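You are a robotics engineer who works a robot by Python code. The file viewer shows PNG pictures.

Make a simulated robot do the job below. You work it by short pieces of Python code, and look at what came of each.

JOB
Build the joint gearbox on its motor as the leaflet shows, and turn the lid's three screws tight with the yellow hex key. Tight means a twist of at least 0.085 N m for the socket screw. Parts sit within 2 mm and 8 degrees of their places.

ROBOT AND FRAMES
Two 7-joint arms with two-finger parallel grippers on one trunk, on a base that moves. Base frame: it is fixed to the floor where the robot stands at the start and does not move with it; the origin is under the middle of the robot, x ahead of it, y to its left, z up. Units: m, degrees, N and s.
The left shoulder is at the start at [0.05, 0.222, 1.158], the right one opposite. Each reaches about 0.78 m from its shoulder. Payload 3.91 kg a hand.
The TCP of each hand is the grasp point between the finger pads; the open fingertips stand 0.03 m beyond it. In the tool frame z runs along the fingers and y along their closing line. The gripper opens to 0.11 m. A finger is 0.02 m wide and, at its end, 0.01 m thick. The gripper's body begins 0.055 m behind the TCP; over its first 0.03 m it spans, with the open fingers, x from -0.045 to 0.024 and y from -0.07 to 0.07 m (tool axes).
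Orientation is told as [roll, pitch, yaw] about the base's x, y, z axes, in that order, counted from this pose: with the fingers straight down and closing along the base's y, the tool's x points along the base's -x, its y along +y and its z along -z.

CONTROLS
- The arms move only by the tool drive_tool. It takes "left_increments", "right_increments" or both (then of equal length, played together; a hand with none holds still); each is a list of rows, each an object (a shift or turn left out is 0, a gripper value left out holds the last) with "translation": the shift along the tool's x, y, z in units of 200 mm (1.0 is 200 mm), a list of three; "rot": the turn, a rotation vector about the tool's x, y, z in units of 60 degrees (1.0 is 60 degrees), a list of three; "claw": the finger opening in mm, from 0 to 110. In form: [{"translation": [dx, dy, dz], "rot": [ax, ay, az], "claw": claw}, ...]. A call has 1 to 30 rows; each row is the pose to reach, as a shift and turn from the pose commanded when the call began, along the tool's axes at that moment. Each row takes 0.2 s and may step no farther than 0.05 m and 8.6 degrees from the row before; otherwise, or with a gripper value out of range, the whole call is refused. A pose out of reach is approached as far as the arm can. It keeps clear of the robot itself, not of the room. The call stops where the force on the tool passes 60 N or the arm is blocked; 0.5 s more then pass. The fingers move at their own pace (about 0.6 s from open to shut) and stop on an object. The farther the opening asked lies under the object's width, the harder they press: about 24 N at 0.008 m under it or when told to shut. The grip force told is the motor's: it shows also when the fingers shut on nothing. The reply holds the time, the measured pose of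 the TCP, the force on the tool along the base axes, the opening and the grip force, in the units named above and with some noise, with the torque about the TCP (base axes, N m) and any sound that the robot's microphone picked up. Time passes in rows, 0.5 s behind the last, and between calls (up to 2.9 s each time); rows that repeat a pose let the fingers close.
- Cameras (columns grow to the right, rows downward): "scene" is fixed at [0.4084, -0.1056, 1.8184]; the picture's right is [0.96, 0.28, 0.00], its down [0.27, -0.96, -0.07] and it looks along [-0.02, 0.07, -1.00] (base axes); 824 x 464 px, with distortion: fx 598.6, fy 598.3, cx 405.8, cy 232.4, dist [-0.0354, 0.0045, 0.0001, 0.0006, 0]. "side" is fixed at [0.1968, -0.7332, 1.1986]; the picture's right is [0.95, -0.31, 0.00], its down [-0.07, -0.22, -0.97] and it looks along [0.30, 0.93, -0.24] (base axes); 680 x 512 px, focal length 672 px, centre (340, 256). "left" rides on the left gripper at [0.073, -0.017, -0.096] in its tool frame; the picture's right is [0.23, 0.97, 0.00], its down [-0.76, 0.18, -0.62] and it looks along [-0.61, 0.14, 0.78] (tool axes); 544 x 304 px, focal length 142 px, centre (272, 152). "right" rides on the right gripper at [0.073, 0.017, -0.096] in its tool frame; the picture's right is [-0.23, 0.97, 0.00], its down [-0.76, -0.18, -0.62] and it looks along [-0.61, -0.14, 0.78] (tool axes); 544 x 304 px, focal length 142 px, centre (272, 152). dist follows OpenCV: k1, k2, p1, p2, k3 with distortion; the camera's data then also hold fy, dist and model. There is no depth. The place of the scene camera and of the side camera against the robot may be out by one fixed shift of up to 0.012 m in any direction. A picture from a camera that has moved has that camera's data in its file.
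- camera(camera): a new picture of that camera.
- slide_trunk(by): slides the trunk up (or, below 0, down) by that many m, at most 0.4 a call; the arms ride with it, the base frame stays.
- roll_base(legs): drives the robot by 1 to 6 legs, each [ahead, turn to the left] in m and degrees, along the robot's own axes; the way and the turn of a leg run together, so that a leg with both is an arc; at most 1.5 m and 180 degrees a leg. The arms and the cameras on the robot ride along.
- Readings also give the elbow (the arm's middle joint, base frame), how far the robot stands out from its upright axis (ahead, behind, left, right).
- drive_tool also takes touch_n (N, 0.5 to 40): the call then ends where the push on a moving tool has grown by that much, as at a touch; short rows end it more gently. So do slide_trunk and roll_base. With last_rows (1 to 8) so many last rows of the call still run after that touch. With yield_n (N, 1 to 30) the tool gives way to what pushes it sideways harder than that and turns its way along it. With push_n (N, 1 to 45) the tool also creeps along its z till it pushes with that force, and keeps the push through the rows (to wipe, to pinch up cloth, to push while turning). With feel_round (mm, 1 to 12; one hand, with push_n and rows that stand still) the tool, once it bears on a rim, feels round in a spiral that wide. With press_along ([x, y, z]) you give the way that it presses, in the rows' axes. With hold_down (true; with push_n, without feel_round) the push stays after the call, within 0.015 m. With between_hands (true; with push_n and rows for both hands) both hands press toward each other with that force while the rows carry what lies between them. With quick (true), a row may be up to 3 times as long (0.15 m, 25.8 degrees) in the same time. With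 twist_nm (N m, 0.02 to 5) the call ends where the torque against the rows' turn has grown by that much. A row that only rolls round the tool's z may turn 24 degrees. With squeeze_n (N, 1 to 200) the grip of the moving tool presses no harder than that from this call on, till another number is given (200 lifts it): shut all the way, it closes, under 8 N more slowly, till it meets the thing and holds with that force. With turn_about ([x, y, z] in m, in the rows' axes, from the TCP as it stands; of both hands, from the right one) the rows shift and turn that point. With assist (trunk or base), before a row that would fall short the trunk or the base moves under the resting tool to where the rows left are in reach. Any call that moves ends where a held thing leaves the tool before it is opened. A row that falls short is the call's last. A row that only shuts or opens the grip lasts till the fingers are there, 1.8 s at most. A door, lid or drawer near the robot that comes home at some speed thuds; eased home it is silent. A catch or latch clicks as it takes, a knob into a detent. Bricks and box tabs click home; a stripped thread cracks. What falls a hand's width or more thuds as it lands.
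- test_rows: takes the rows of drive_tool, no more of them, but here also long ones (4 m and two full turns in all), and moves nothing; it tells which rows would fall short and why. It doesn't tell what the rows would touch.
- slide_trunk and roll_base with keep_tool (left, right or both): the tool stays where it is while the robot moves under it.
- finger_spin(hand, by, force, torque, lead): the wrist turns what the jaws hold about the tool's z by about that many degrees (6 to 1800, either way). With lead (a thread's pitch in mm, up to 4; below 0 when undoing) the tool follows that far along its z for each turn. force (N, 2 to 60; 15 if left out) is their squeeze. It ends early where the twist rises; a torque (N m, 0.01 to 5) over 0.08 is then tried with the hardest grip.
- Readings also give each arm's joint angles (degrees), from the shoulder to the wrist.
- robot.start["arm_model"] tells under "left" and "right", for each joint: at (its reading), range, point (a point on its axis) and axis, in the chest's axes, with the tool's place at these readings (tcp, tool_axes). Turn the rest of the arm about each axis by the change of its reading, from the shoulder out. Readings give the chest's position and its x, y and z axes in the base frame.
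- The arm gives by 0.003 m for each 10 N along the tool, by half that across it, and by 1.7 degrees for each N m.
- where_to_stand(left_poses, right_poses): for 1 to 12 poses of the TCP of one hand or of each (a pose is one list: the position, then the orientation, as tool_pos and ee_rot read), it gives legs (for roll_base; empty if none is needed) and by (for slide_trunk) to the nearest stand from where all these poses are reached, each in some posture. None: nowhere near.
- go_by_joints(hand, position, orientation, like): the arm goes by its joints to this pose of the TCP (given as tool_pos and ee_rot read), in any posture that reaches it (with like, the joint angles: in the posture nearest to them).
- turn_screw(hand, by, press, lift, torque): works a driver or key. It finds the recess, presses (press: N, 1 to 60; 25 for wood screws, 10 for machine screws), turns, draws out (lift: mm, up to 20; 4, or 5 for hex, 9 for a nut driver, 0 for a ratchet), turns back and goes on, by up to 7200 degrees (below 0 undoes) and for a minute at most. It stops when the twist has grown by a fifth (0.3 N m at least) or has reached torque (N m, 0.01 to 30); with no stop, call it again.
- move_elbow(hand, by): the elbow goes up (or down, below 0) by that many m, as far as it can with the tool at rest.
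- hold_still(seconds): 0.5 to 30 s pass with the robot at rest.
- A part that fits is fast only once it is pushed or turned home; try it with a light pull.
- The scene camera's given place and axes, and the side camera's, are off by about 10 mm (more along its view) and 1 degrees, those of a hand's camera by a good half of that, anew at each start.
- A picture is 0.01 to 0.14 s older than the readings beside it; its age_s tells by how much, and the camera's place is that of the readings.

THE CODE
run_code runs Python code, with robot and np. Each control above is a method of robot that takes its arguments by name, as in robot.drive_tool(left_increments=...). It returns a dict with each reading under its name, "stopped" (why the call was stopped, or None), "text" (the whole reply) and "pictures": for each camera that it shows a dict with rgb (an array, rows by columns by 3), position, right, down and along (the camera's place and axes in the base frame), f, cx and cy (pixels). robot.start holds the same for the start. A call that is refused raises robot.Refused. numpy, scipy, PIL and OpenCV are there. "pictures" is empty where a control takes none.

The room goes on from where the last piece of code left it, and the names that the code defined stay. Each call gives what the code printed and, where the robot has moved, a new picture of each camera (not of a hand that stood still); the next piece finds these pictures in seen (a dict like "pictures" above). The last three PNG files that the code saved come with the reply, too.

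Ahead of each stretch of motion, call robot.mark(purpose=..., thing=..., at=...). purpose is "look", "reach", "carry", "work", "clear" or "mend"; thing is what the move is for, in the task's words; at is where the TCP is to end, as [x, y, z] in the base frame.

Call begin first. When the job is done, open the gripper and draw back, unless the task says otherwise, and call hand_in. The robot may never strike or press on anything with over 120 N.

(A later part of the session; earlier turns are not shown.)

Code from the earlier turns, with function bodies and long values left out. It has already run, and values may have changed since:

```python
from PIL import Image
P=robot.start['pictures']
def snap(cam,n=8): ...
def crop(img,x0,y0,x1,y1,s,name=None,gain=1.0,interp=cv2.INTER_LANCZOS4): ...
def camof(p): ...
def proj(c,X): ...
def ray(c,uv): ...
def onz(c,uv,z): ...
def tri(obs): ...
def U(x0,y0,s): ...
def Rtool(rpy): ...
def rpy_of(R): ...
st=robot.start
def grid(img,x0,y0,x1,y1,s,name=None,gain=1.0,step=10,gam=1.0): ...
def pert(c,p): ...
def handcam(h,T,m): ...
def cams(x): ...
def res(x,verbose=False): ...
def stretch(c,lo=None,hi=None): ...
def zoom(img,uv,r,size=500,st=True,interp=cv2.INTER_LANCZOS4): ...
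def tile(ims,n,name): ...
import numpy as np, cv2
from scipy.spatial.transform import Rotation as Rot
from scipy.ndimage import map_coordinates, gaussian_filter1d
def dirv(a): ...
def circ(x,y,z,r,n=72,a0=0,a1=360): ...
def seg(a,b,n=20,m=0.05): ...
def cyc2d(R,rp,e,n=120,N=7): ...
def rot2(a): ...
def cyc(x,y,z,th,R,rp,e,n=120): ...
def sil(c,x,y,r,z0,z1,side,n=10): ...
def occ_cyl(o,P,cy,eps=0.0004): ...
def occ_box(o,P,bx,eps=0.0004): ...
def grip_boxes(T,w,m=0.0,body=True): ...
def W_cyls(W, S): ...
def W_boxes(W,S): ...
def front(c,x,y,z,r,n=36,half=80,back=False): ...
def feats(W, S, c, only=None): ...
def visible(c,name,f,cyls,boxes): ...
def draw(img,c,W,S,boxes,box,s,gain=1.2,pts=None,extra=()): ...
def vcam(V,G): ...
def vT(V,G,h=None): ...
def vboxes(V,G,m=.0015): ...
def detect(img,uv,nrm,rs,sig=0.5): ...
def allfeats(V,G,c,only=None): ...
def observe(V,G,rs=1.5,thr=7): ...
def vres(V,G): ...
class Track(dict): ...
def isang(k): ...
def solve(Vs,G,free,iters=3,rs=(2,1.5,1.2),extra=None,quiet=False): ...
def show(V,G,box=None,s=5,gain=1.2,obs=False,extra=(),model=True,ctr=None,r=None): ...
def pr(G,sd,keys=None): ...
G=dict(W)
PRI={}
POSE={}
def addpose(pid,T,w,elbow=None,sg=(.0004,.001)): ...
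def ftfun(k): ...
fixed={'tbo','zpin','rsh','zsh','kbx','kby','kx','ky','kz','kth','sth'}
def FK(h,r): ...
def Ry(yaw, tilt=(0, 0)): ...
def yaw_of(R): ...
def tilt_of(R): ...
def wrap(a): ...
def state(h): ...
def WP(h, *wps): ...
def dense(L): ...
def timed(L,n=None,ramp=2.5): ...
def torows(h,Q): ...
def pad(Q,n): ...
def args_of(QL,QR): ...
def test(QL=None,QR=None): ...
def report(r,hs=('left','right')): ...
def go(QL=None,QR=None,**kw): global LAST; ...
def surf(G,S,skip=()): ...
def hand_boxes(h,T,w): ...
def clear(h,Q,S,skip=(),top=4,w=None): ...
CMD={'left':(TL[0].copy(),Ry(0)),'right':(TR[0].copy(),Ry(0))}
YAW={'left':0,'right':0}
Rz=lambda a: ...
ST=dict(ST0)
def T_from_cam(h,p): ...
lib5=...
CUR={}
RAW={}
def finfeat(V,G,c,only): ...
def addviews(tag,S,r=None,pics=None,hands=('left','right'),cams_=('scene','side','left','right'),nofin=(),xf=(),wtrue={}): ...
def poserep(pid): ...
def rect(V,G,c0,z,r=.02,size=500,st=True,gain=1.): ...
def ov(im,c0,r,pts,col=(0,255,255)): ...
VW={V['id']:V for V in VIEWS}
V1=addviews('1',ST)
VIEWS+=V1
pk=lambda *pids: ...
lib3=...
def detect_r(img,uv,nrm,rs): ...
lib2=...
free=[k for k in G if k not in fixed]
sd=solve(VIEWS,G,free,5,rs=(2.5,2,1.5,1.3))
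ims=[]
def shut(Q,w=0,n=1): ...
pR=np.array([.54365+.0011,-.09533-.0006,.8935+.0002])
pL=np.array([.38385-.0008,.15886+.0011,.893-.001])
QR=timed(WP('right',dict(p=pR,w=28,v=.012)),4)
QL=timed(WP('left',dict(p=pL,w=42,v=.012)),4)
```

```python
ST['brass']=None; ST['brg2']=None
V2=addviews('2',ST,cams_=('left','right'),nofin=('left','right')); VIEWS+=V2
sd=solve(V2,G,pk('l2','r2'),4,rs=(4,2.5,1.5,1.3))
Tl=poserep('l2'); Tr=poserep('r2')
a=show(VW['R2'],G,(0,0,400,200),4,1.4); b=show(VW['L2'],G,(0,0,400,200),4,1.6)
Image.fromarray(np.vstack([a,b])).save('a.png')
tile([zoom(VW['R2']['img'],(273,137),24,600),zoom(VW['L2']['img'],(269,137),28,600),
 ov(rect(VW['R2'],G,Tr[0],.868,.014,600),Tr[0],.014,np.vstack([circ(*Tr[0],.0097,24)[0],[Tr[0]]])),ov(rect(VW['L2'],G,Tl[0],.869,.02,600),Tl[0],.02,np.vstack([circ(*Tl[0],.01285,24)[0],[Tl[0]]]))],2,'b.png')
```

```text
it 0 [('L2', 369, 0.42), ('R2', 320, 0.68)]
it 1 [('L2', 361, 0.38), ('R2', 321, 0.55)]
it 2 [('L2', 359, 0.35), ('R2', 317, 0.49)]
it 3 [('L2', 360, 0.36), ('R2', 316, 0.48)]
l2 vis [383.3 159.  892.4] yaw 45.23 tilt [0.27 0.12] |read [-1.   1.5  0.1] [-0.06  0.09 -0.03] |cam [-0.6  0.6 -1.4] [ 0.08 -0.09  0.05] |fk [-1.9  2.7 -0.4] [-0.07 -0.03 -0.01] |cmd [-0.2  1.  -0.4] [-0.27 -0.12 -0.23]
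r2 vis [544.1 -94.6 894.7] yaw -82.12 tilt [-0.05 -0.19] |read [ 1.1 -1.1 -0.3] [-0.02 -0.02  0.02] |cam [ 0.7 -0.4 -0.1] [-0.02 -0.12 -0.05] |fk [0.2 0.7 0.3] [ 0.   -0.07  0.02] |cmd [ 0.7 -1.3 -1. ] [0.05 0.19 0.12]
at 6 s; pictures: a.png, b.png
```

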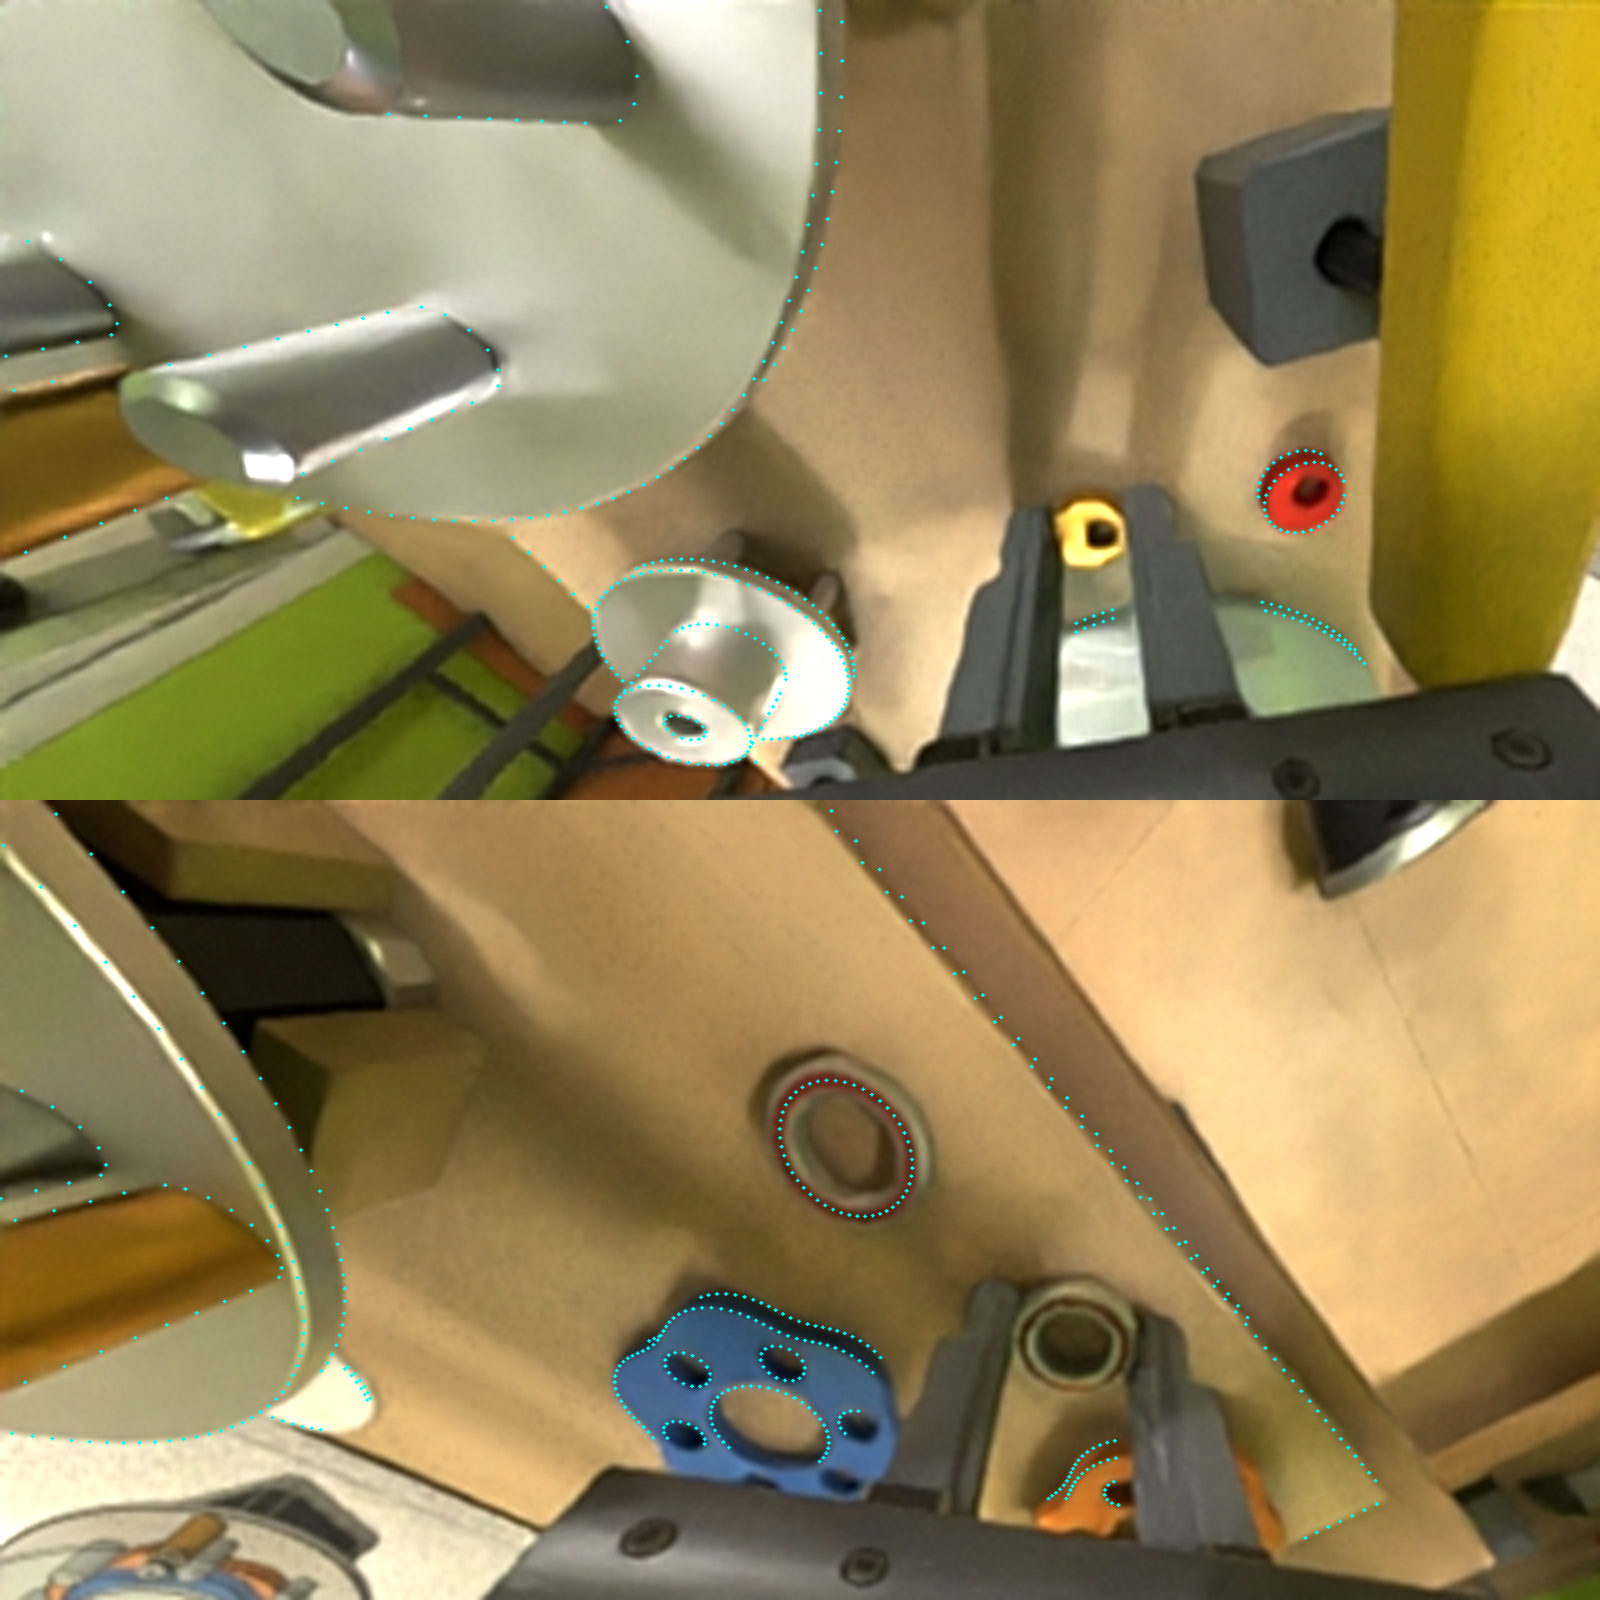

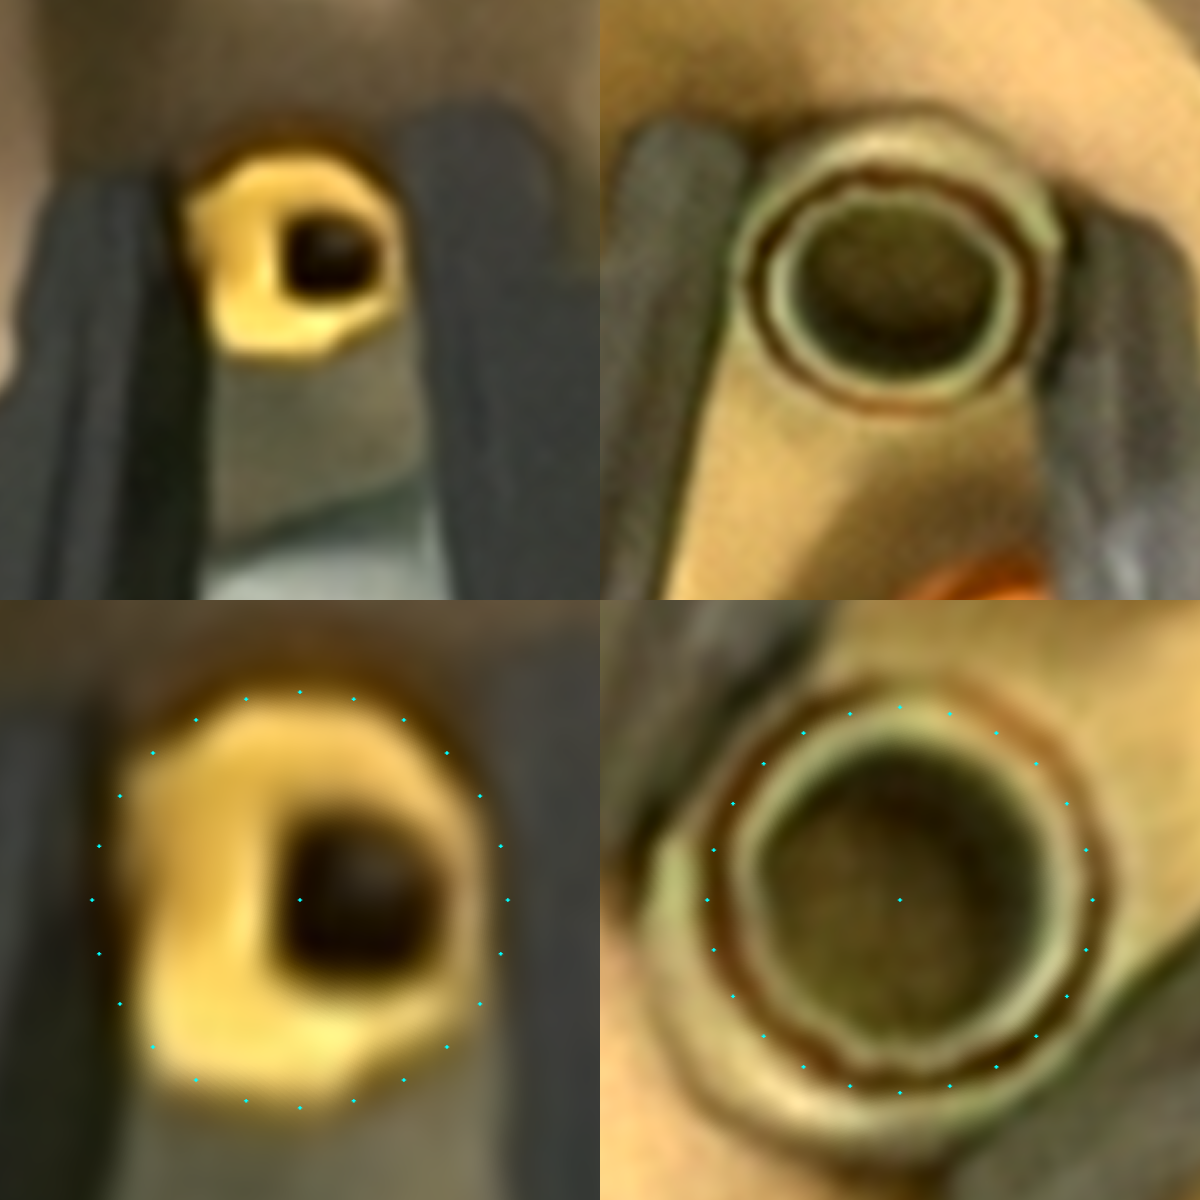

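```python
tgt=np.array([G['gx']+.0004+.0007,G['gy']-.0023-.0008,1.008])
QR=timed(WP('right',dict(z=.998,r=.02,v=.03),dict(p=tgt,yaw=24)))
QL=timed(WP('left',dict(p=[.380,.163,.998],v=.02)))
print(len(QR),clear('right',QR,ST,w=.019),clear('left',QL,ST,w=.031))
robot.mark(purpose='carry',thing='brass cam onto the motor shaft',at=tgt.tolist())
r=go(QL,QR)
```

```text
19 [('lid', 6.8, 'row', 0, 'box', 0), ('key', 7.7, 'row', 0, 'box', 6), ('shaft', 26.2, 'row', 14, 'box', 0), ('pin1', 26.8, 'row', 10, 'box', 0)] [('orange', 10.6, 'row', 1, 'box', 0), ('brg1', 22.6, 'row', 0, 'box', 3), ('so1', 37.9, 'row', 0, 'box', 6), ('plate', 75.8, 'row', 2, 'box', 4)]
t 9.9 stopped: None
left pos [0.3801 0.1626 0.9978] rpy [0.3, 0.0, 45.2] F [-0.6, 0.8, 1.1] M [-0.06, 0.0, 0.01] w 0.031 g 13.6 | meas-cmd [ 0.1 -0.4 -0.2] [0.21 0.21 0.2 ] fk-cmd [-1.   0.5  0.1] q [94.9, 47.4, -90.8, 118.0, -85.8, 91.1, -64.2]
right pos [0.4715 0.0097 1.0085] rpy [0.1, -0.3, 23.9] F [0.0, -0.1, -0.5] M [0.01, 0.01, 0.01] w 0.0186 g 12.0 | meas-cmd [0.1 0.3 0.5] [ 0.21 -0.23 -0.1 ] fk-cmd [-0.7  0.4  0.9] q [95.2, 9.4, -90.6, 77.6, -85.1, 91.1, -135.7]
  > left joints allow a turn about the tool's z of: [100.0, -240.0]
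  > right joints allow a turn about the tool's z of: [310.0, -30.0]
at 10 s; pictures: scene, right, left, side
```

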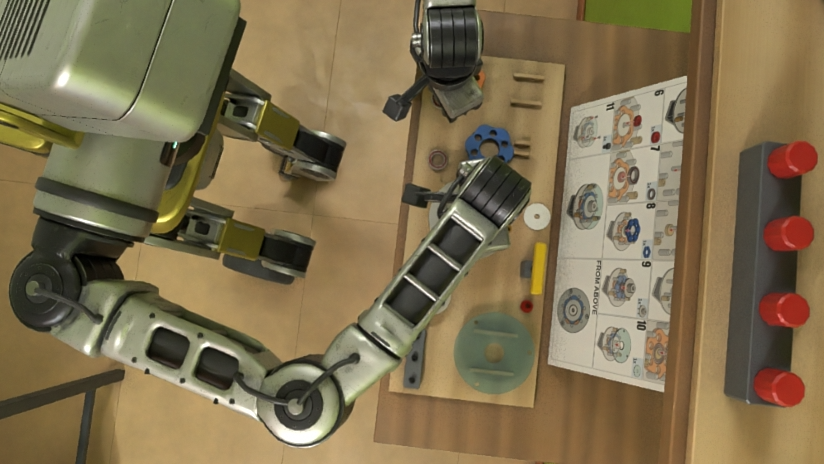

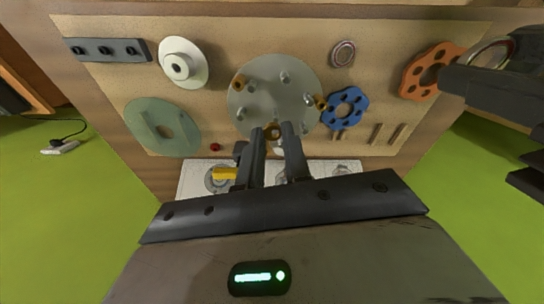

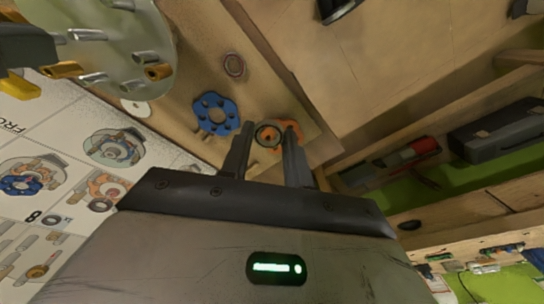

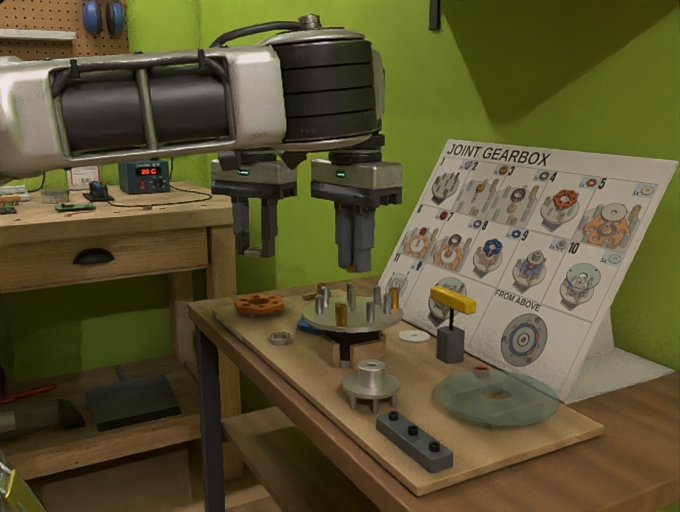

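```python
V3=addviews('3',ST,nofin=('left','right')); VIEWS+=V3
for V in V3:
    if V['kind']=='D': V['skip']=('blue',)
sd=solve([VW['L3'],VW['R3']],G,pk('l3','r3'),3,rs=(3,2,1.5))
free=[k for k in G if k not in fixed]
sd=solve(VIEWS,G,free,3,rs=(1.6,1.4,1.3)); pr(G,sd,[k for k in free if not(k[0] in 'lr' and k[1].isdigit())])
for p_ in('l0','l1','l2','l3','r0','r1','r2','r3'): poserep(p_)
g=np.array([G['gx'],G['gy'],.945])
tile([zoom(VW[v]['img'],proj(vcam(VW[v],G),g),r_,600) for v,r_ in(('R3',24),('L3',30),('D3',30),('D0',20))],2,'a.png')
a=show(VW['R3'],G,(50,0,500,200),3,1.4); b=show(VW['L3'],G,(0,0,450,200),3,1.6)
Image.fromarray(np.vstack([a,b])).save('b.png')
```

```text
it 0 [('L3', 847, 0.51), ('R3', 1463, 0.52)]
it 1 [('L3', 835, 0.45), ('R3', 1465, 0.5)]
it 2 [('L3', 822, 0.42), ('R3', 1436, 0.47)]
it 0 [('L1', 605, 0.39), ('R1', 444, 0.58), ('L2', 363, 0.35), ('R2', 319, 0.46), ('S3', 351, 0.27), ('D3', 1218, 0.34), ('L3', 825, 0.4), ('R3', 1441, 0.42)]
it 1 [('L1', 602, 0.38), ('R1', 441, 0.55), ('L2', 361, 0.36), ('R2', 315, 0.4), ('S3', 348, 0.27), ('D3', 1200, 0.34), ('L3', 809, 0.41), ('R3', 1430, 0.41)]
it 2 [('L1', 597, 0.38), ('R1', 438, 0.54), ('L2', 360, 0.34), ('R2', 315, 0.4), ('S3', 348, 0.27), ('D3', 1195, 0.34), ('L3', 799, 0.4), ('R3', 1427, 0.42)]
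bx=489.77(0.36) by=15.98(0.35) bth=9.86(0.07) bw=114.23(0.19) bl=278.90(0.46) zb=860.38(0.47) gx=470.47(0.34) gy=12.68(0.32) gth=-80.34(0.08) Rp=62.66(0.10) zp=922.39(0.42) tp=5.50(0.07) Rr=42.88(0.08) rpin=4.82(0.02) Rs=54.94(0.10) rs=6.34(0.03) zs=946.95(0.41) rsoh=2.78(0.07) Rl=62.91(0.11) tl=3.59(0.12) rl=14.93(0.12) Rf=30.70(0.06) tf=4.44(0.10) Rb=14.76(0.04) hb=20.37(0.08) rhh=4.48(0.12) Rc=9.56(0.07) tc=6.54(0.44) Rw=21.32(0.07) tw=0.82(0.20) rpd=5.71(0.05) e=2.28(0.04) td=7.19(0.11) rdb=15.92(0.07) Rh=25.50(0.08) rdh=5.47(0.05) lid0x=565.13(0.48) lid0y=-173.13(0.49) lid0z=879.14(0.45) hub0x=446.53(0.37) hub0y=-114.38(0.38) hub0z=904.08(0.43) brg10x=397.20(0.34) brg10y=97.03(0.35) brg10z=869.08(0.46) brg20x=383.97(0.38) brg20y=159.36(0.43) brg20z=870.42(0.50) brass0x=543.90(0.44) brass0y=-95.03(0.45) brass0z=866.08(0.61) red0x=596.75(0.48) red0y=-89.89(0.44) red0z=867.50(0.55) washer0x=575.42(0.44) washer0y=53.25(0.38) washer0z=863.41(0.47) orange0x=397.09(0.42) orange0y=230.78(0.49) orange0z=877.31(0.46) blue0x=472.16(0.38) blue0y=138.17(0.38) blue0z=868.37(0.46) blue0th=-27.90(0.15) orange0th=-3.06(0.20) S_0=10.78(1.08) S_1=-1.62(1.00) S_2=-1.53(3.55) S_3=8.72(0.90) S_4=19.32(1.13) S_5=5.91(1.29) S_f=-1.21(3.58) D_0=3.02(1.20) D_1=-5.07(1.83) D_2=-11.39(0.76) D_3=-0.92(0.36) D_4=1.41(0.41) D_5=-14.46(1.30) D_f=-1.43(1.89) left_0=2.99(0.20) left_1=3.93(0.21) left_2=-2.82(0.38) left_3=2.98(1.13) left_4=-1.97(1.40) left_5=7.76(1.36) left_f=3.92(1.08) right_0=1.15(0.19) right_1=-0.47(0.23) right_2=0.12(0.38) right_3=-2.51(1.19) right_4=-10.54(1.37) right_5=8.89(1.41) right_f=-1.83(0.84) fin_hx=9.35(0.07) fin_z=29.47(0.31) Rseal=12.90(0.03)
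l0 vis [ 427.9  122.5 1112.7] yaw 0.03 tilt [-0.07  0.03] |read [-0.2 -0.2  0. ] [ 0.07 -0.03  0.07] |cam [ 0.6 -1.1 -0.4] [ 0.05 -0.03  0.01] |fk [ 0.3  0.2 -0.4] [ 0.07 -0.08  0.06]
l1 vis [382.5 156.2 921.2] yaw 45.10 tilt [0.16 0.18] |read [-0.2  1.6 -0.4] [0.05 0.04 0.1 ] |cam [ 1.2  0.  -1.5] [-0.   -0.13  0.03] |fk [-0.5  1.7 -0.3] [-0.02 -0.17  0.07] |cmd [-0.8  0.8 -1.2] [-0.16 -0.18 -0.1 ]
l2 vis [383.3 159.4 892.3] yaw 45.19 tilt [0.27 0.13] |read [-1.   1.1  0.2] [-0.06  0.08  0.01] |cam [-0.6  0.2 -1.3] [ 0.08 -0.1   0.09] |fk [-1.9  2.3 -0.3] [-0.08 -0.04  0.03] |cmd [-0.2  0.6 -0.3] [-0.27 -0.13 -0.19]
l3 vis [380.5 162.6 997.9] yaw 45.16 tilt [0.15 0.25] |read [-0.4  0.  -0.1] [ 0.06 -0.03  0.04] |cam [ 0.   0.2 -1.2] [ 0.19 -0.14 -0.09] |fk [-1.5  1.   0.1] [ 0.03 -0.24  0.03] |cmd [-0.5  0.4  0.1] [-0.15 -0.24 -0.16]
r0 vis [ 299.8 -163.2 1141.1] yaw 0.13 tilt [ 0.11 -0.05] |read [-0.8 -0.7  0.4] [-0.01  0.05 -0.13] |cam [ 1.1 -1.1  0.8] [-0.11  0.06 -0.13] |fk [-0.2 -0.4  0.2] [-0.12  0.04 -0.18]
r1 vis [542.4 -93.6 917.2] yaw -81.79 tilt [0.06 0.39] |read [ 0.2 -1.  -0.1] [ 0.1  -0.07  0.09] |cam [ 2.2 -2.1  1.1] [ 0.04 -0.17 -0.04] |fk [-0.3  0.3 -0.3] [ 0.01 -0.    0.08] |cmd [ 0.8 -0.7  0.8] [-0.06 -0.39 -0.21]
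r2 vis [544.4 -94.5 894.4] yaw -82.19 tilt [-0.06 -0.17] |read [ 0.8 -1.2  0. ] [-0.01 -0.04  0.09] |cam [ 0.4 -0.4  0.3] [-0.01 -0.14  0.02] |fk [-0.1  0.6  0.6] [ 0.01 -0.09  0.09] |cmd [ 0.4 -1.4 -0.7] [0.06 0.17 0.19]
r3 vis [ 470.6    9.  1008.4] yaw 24.00 tilt [ 0.24 -0.07] |read [0.9 0.7 0.1] [-0.03 -0.16 -0.1 ] |cam [2.1 1.  0.2] [-0.05 -0.02 -0.08] |fk [0.1 0.8 0.5] [-0.04 -0.07 -0.07] |cmd [ 0.8  0.4 -0.4] [-0.24  0.07  0.  ]
at 10 s; pictures: a.png, b.png
```

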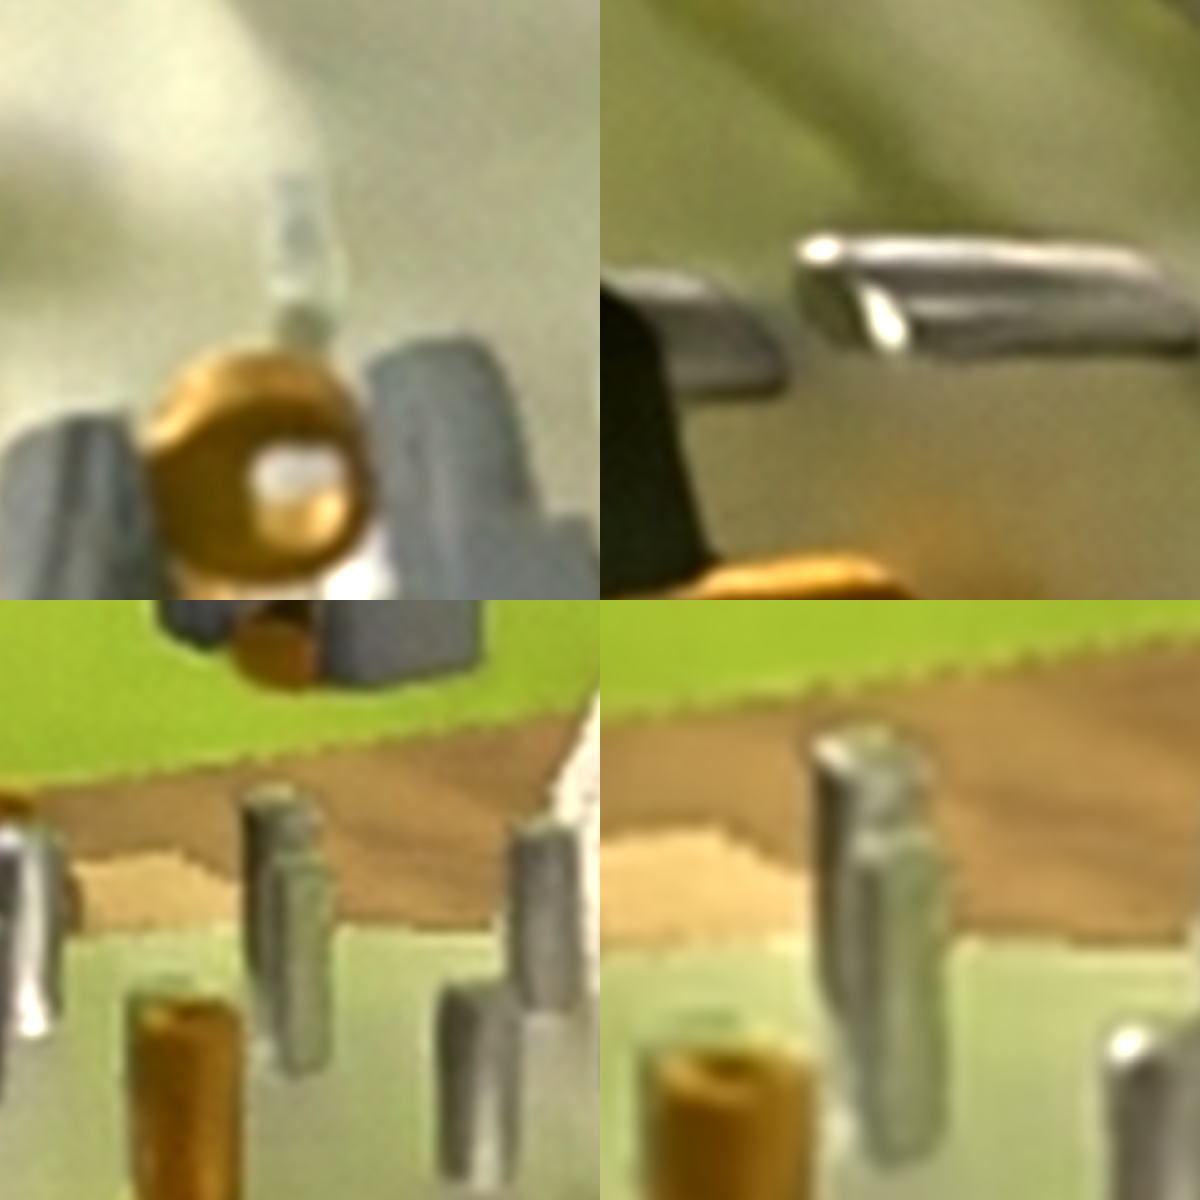

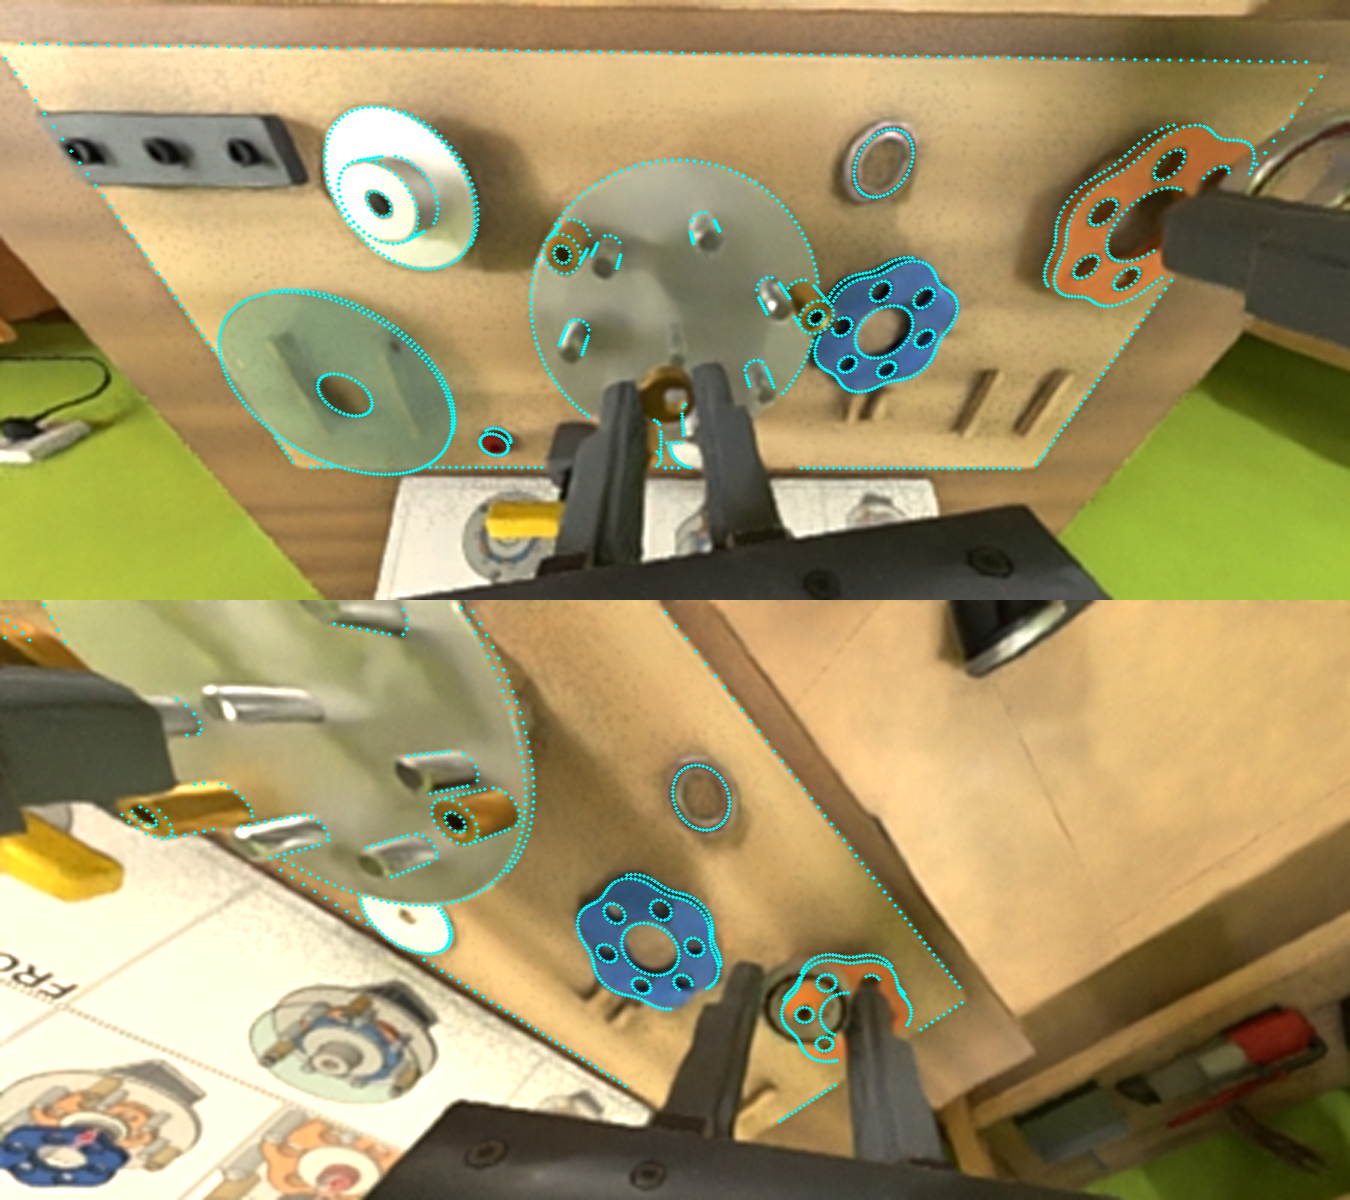

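```python
def zov(V,X,r,curves,size=600,st=True):
    c=vcam(V,G); u=proj(c,np.array(X,float)); im=np.ascontiguousarray(zoom(V['img'],u,r,size,st)); s=size/(2*r)
    for Pn,col in curves:
        for q in (proj(c,Pn)-u+r)*s-.5: cv2.circle(im,(int(q[0]*16),int(q[1]*16)),18,col,-1,cv2.LINE_AA,4)
    return im
CY,MG,GR,YE=(0,255,255),(255,0,255),(0,255,0),(255,255,0)
def dshape(x,y,z,r,f,a,n=24):
    al=np.degrees(np.arccos(f/r)); A=circ(x,y,z,r,n,a+al,a+360-al)[0]; return np.vstack([A,seg(A[0],A[-1],8,.1)[0]])
def shaftcur(V,a=-80.3,r=.004,f=.003,zt=.950):
    c=vcam(V,G); x,y=G['gx'],G['gy']; al=np.degrees(np.arccos(f/r)); L=[(dshape(x,y,G['zp'],r,f,a),CY),(dshape(x,y,zt,r,f,a),CY)]
    for s in(1,-1):
        p=dirv(a+s*al)*r+[x,y]; L.append((seg([*p,G['zp']],[*p,zt],12)[0],MG)); L.append((sil(c,x,y,r,G['zp'],zt,s,12)[0],CY))
    return L
g=np.array([G['gx'],G['gy'],.937])
tile([zov(VW[v],g,r_,shaftcur(VW[v])) for v,r_ in(('R3',14),('L3',24),('D3',16),('S0',7))],2,'a.png')
T=vT(VW['R3'],G); p=T[0]
ims=[]
for v,r_ in(('R3',14),('R2',14),('D3',14),('R1',12)):
    if v=='R1': cx,cy,zt,a=G['brass0x'],G['brass0y'],.8675,172
    else:
        T=vT(VW[v],G,'right'); q=T[0]+T[1]@[0,0,.0269]; cx,cy,zt=q; a=174+(106.2 if v!='R2' else 0)
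    hh=np.array([cx,cy])-.0023*dirv(a)
    ims.append(zov(VW[v],[cx,cy,zt-.002],r_,[(circ(cx,cy,zt,.0097,40)[0],CY),(circ(cx,cy,zt-.007,.0097,40)[0],GR),(dshape(*hh,zt,.0043,.0033,a),MG)]))
tile(ims,2,'b.png')
```

```text
at 10 s; pictures: a.png, b.png
```

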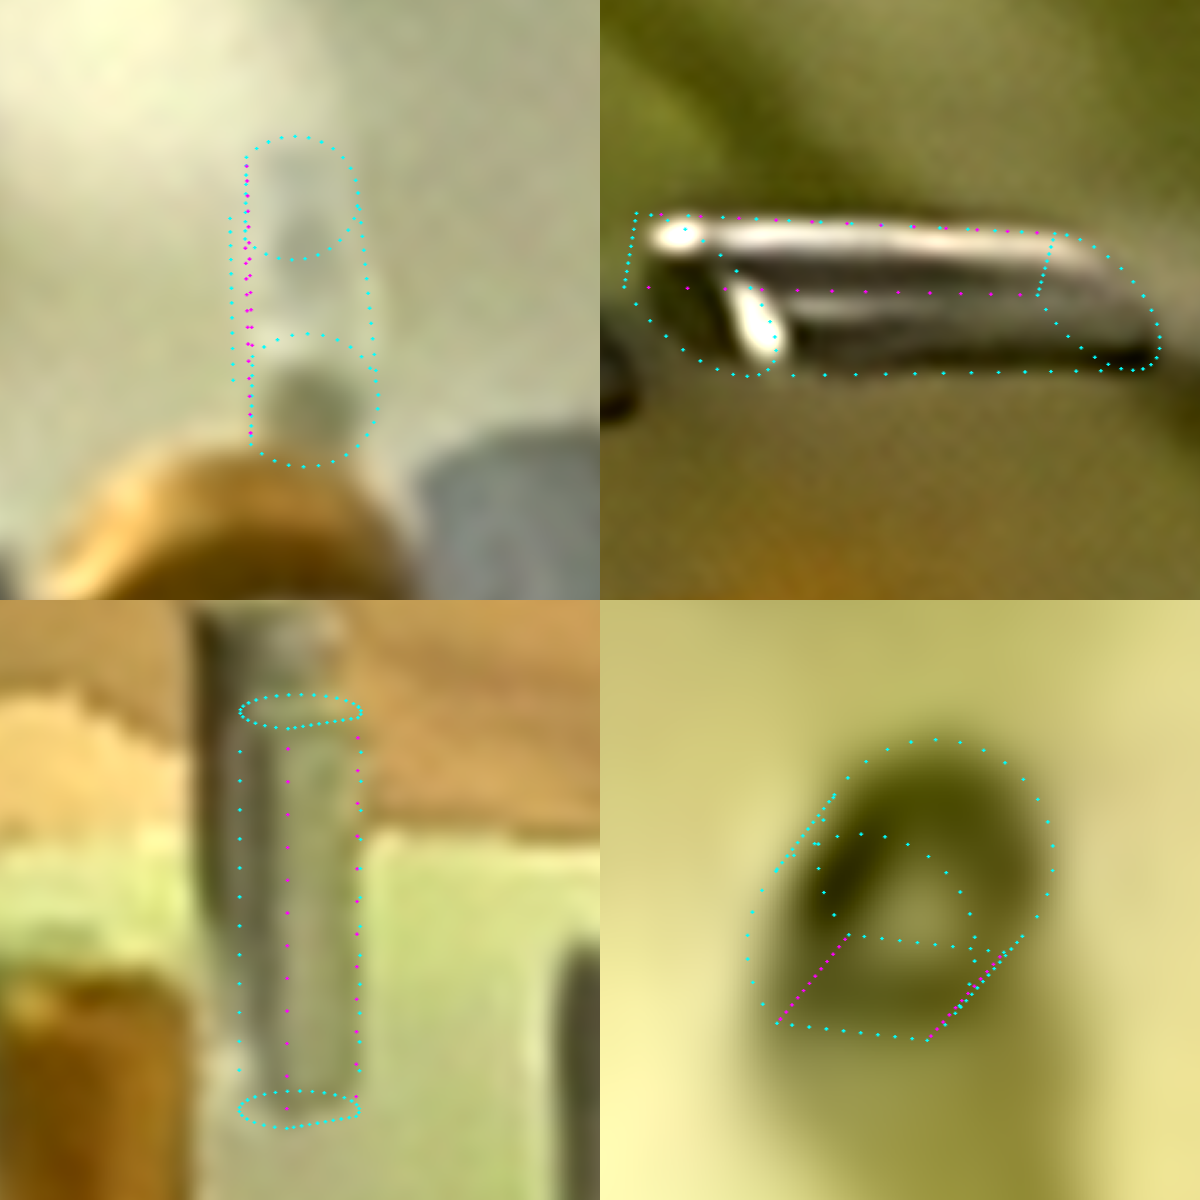

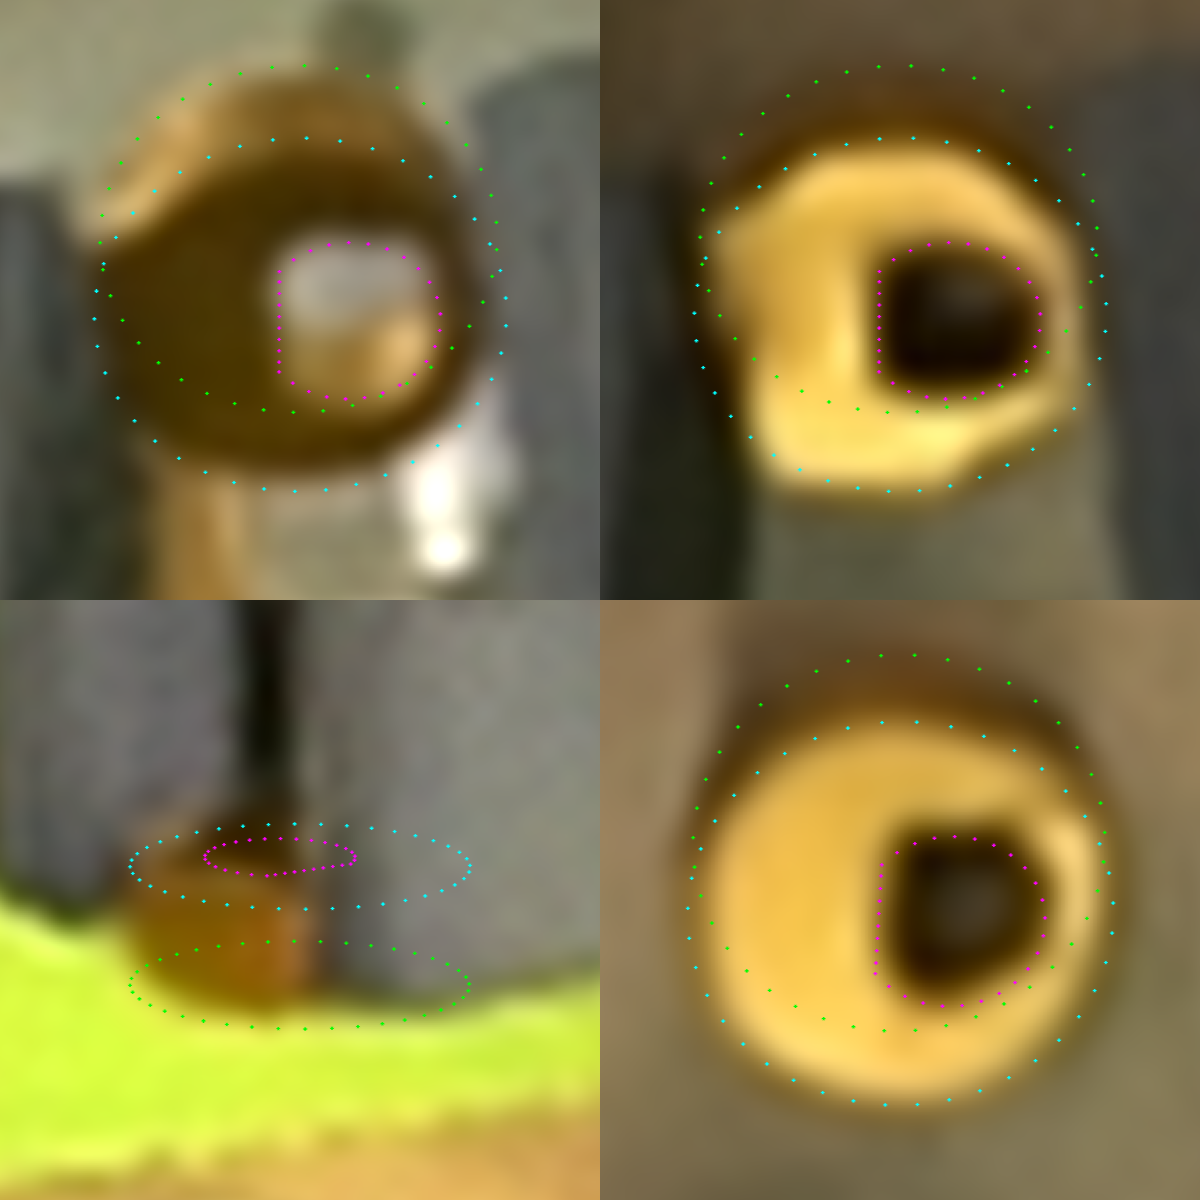

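```python
def zrows(h,xy,zs,yaw=None,w=None,tilt=None,nlat=2):
    s=state(h); Q=np.tile(s,(len(zs),1)); f=np.clip((np.arange(len(zs))+1)/nlat,0,1)
    Q[:,2]=zs
    if xy is not None: Q[:,:2]=s[:2]+f[:,None]*(np.array(xy)-s[:2])
    if yaw is not None: Q[:,3]=s[3]+f*(yaw-s[3])
    if tilt is not None: Q[:,4:6]=s[4:6]+f[:,None]*(np.array(tilt)-s[4:6])
    if w is not None: Q[:,6]=w
    return Q
def resync(h,r=None,xy=False,rot=False):
    # after a stopped call: the command's height is taken from the reading
    r=r or LAST; p=np.array(r[h+'_tool_pos']); t,R=CMD[h]; t=t.copy(); t[2]=p[2]-r[h+'_force'][2]*.0003
    if xy: t[:2]=p[:2]
    if rot: R=Rtool(r[h+'_ee_rot']); YAW[h]+=wrap(yaw_of(R)-YAW[h])
    CMD[h]=(t,R)
s=state('right'); xy=s[:2]+[.00025,.0013]
zs=[1.003,.997,.992,.988,.986,.9845,.983,.9815,.980,.9785,.977,.975,.972,.969,.966,.963,.961,.9595,.958,.957,.956,.955,.954]
robot.mark(purpose='carry',thing='brass cam onto the motor shaft',at=[*xy.tolist(),.956])
r=go(None,zrows('right',xy,zs),touch_n=4)
if r['stopped']: resync('right')
```

```text
t 14.7 stopped: None
right pos [0.4716 0.0093 0.9581] rpy [0.1, -0.2, 23.8] F [0.7, 0.3, 1.6] M [0.0, 0.03, 0.05] w 0.0186 g 12.0 | meas-cmd [-0.1 -1.4  4.1] [ 0.17 -0.14 -0.2 ] fk-cmd [-1.2  0.5  2.1] q [90.2, 9.1, -93.7, 77.6, -89.0, 86.3, -135.4]
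  > right joints allow a turn about the tool's z of: [310.0, -30.0]
at 15 s; pictures: scene, right, side
```

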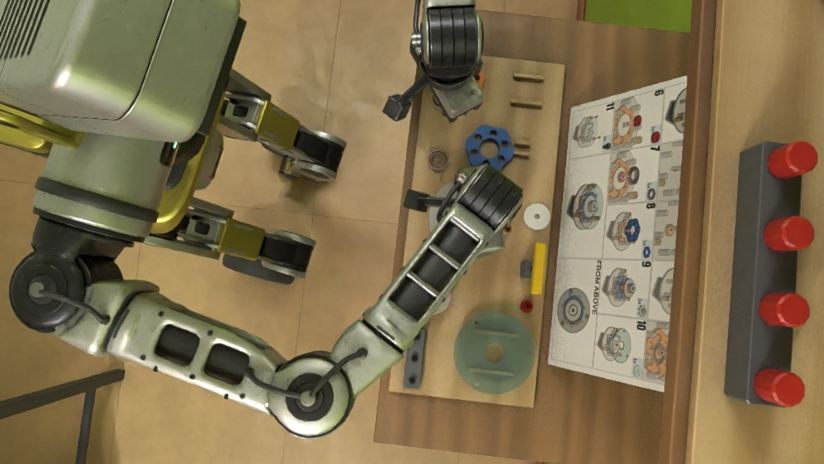

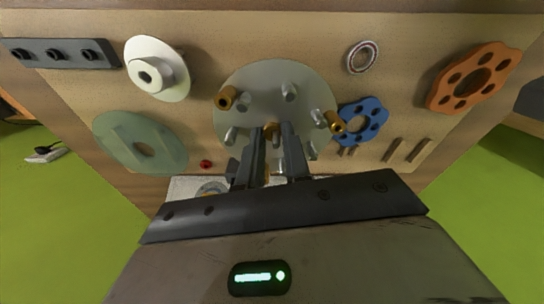

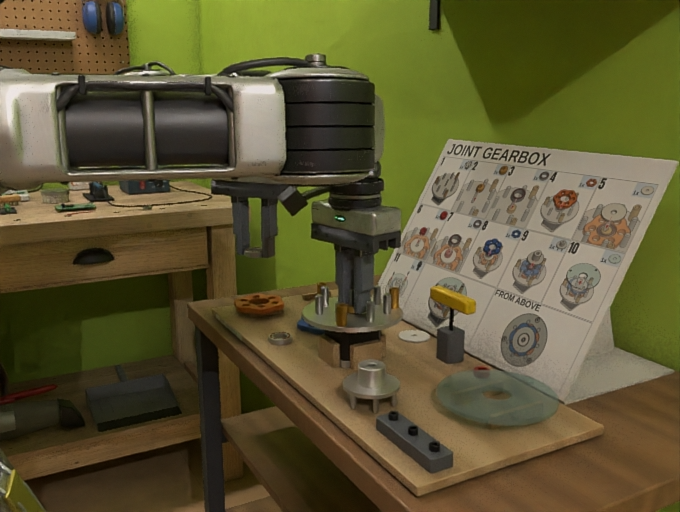

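```python
print(LAST['text'])
V4=addviews('4',ST,hands=('right',),cams_=('side','right'),nofin=('right',)); VIEWS+=[VW['R4']]
sd=solve([VW['R4']],G,pk('r4'),3,rs=(3,2,1.5)); T=poserep('r4')
ims=[]
for v,r_ in(('R4',24),('D4',30)):
    q=T[0]+T[1]@[0,0,.0269]; cx,cy,zt=q; a=280
    hh=np.array([cx,cy])-.0023*dirv(a)
    ims.append(zov(VW[v],[cx,cy,zt-.002],r_,[]));ims.append(zov(VW[v],[cx,cy,zt-.002],r_,[(circ(cx,cy,zt,.0097,40)[0],CY),(circ(cx,cy,zt-.007,.0097,40)[0],GR),(dshape(G['gx'],G['gy'],.95,.004,.003,-80),MG)]))
tile(ims,2,'b.png')
```

```text
time_s: 14.7
left_tool_pos: [0.38, 0.1627, 0.9978]
left_ee_rot: [0.3, 0.0, 45.2]
left_force: [1.0, 0.4, 0.0]
left_torque: [-0.03, -0.02, -0.01]
left_width: 0.031
left_grasp_force: 13.3
left_joint angles: [94.9, 47.4, -90.8, 118.0, -85.8, 91.1, -64.2]
left_elbow: [0.2652, 0.4253, 1.1811]
right_tool_pos: [0.4716, 0.0093, 0.9581]
right_ee_rot: [0.1, -0.2, 23.8]
right_force: [0.7, 0.3, 1.6]
right_torque: [0.0, 0.03, 0.05]
right_width: 0.0186
right_grasp_force: 12.0
right_joint angles: [90.2, 9.1, -93.7, 77.6, -89.0, 86.3, -135.4]
right_elbow: [0.3467, -0.2498, 1.1644]
right joints allow a turn about the tool's z of: [310.0, -30.0]
trunk travel left (down, up): [-0.406, 0.077]
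robot x, y, heading: [0.0029, -0.0009, 0.1]
stands out: [0.519, 0.293, 0.487, 0.309]
chest position: [-0.0008, 0.0002, 1.1638]
chest axes: [[1.0, 0.0, 0.0001], [0.0, 1.0, 0.0], [-0.0001, 0.0, 1.0]]
it 0 [('R4', 1390, 0.47)]
it 1 [('R4', 1395, 0.42)]
it 2 [('R4', 1373, 0.41)]
r4 vis [471.   10.2 956.1] yaw 23.84 tilt [ 0.29 -0.07] |read [ 0.6 -0.9  2. ] [-0.11 -0.07 -0.04] |cam [ 2.4  1.2 -0.1] [-0.17  0.07 -0.02] |fk [-0.5  1.   0. ] [-0.13  0.03  0.02] |cmd [ 0.7  0.4 -2.1] [-0.29  0.07  0.16]
at 15 s; pictures: b.png
```

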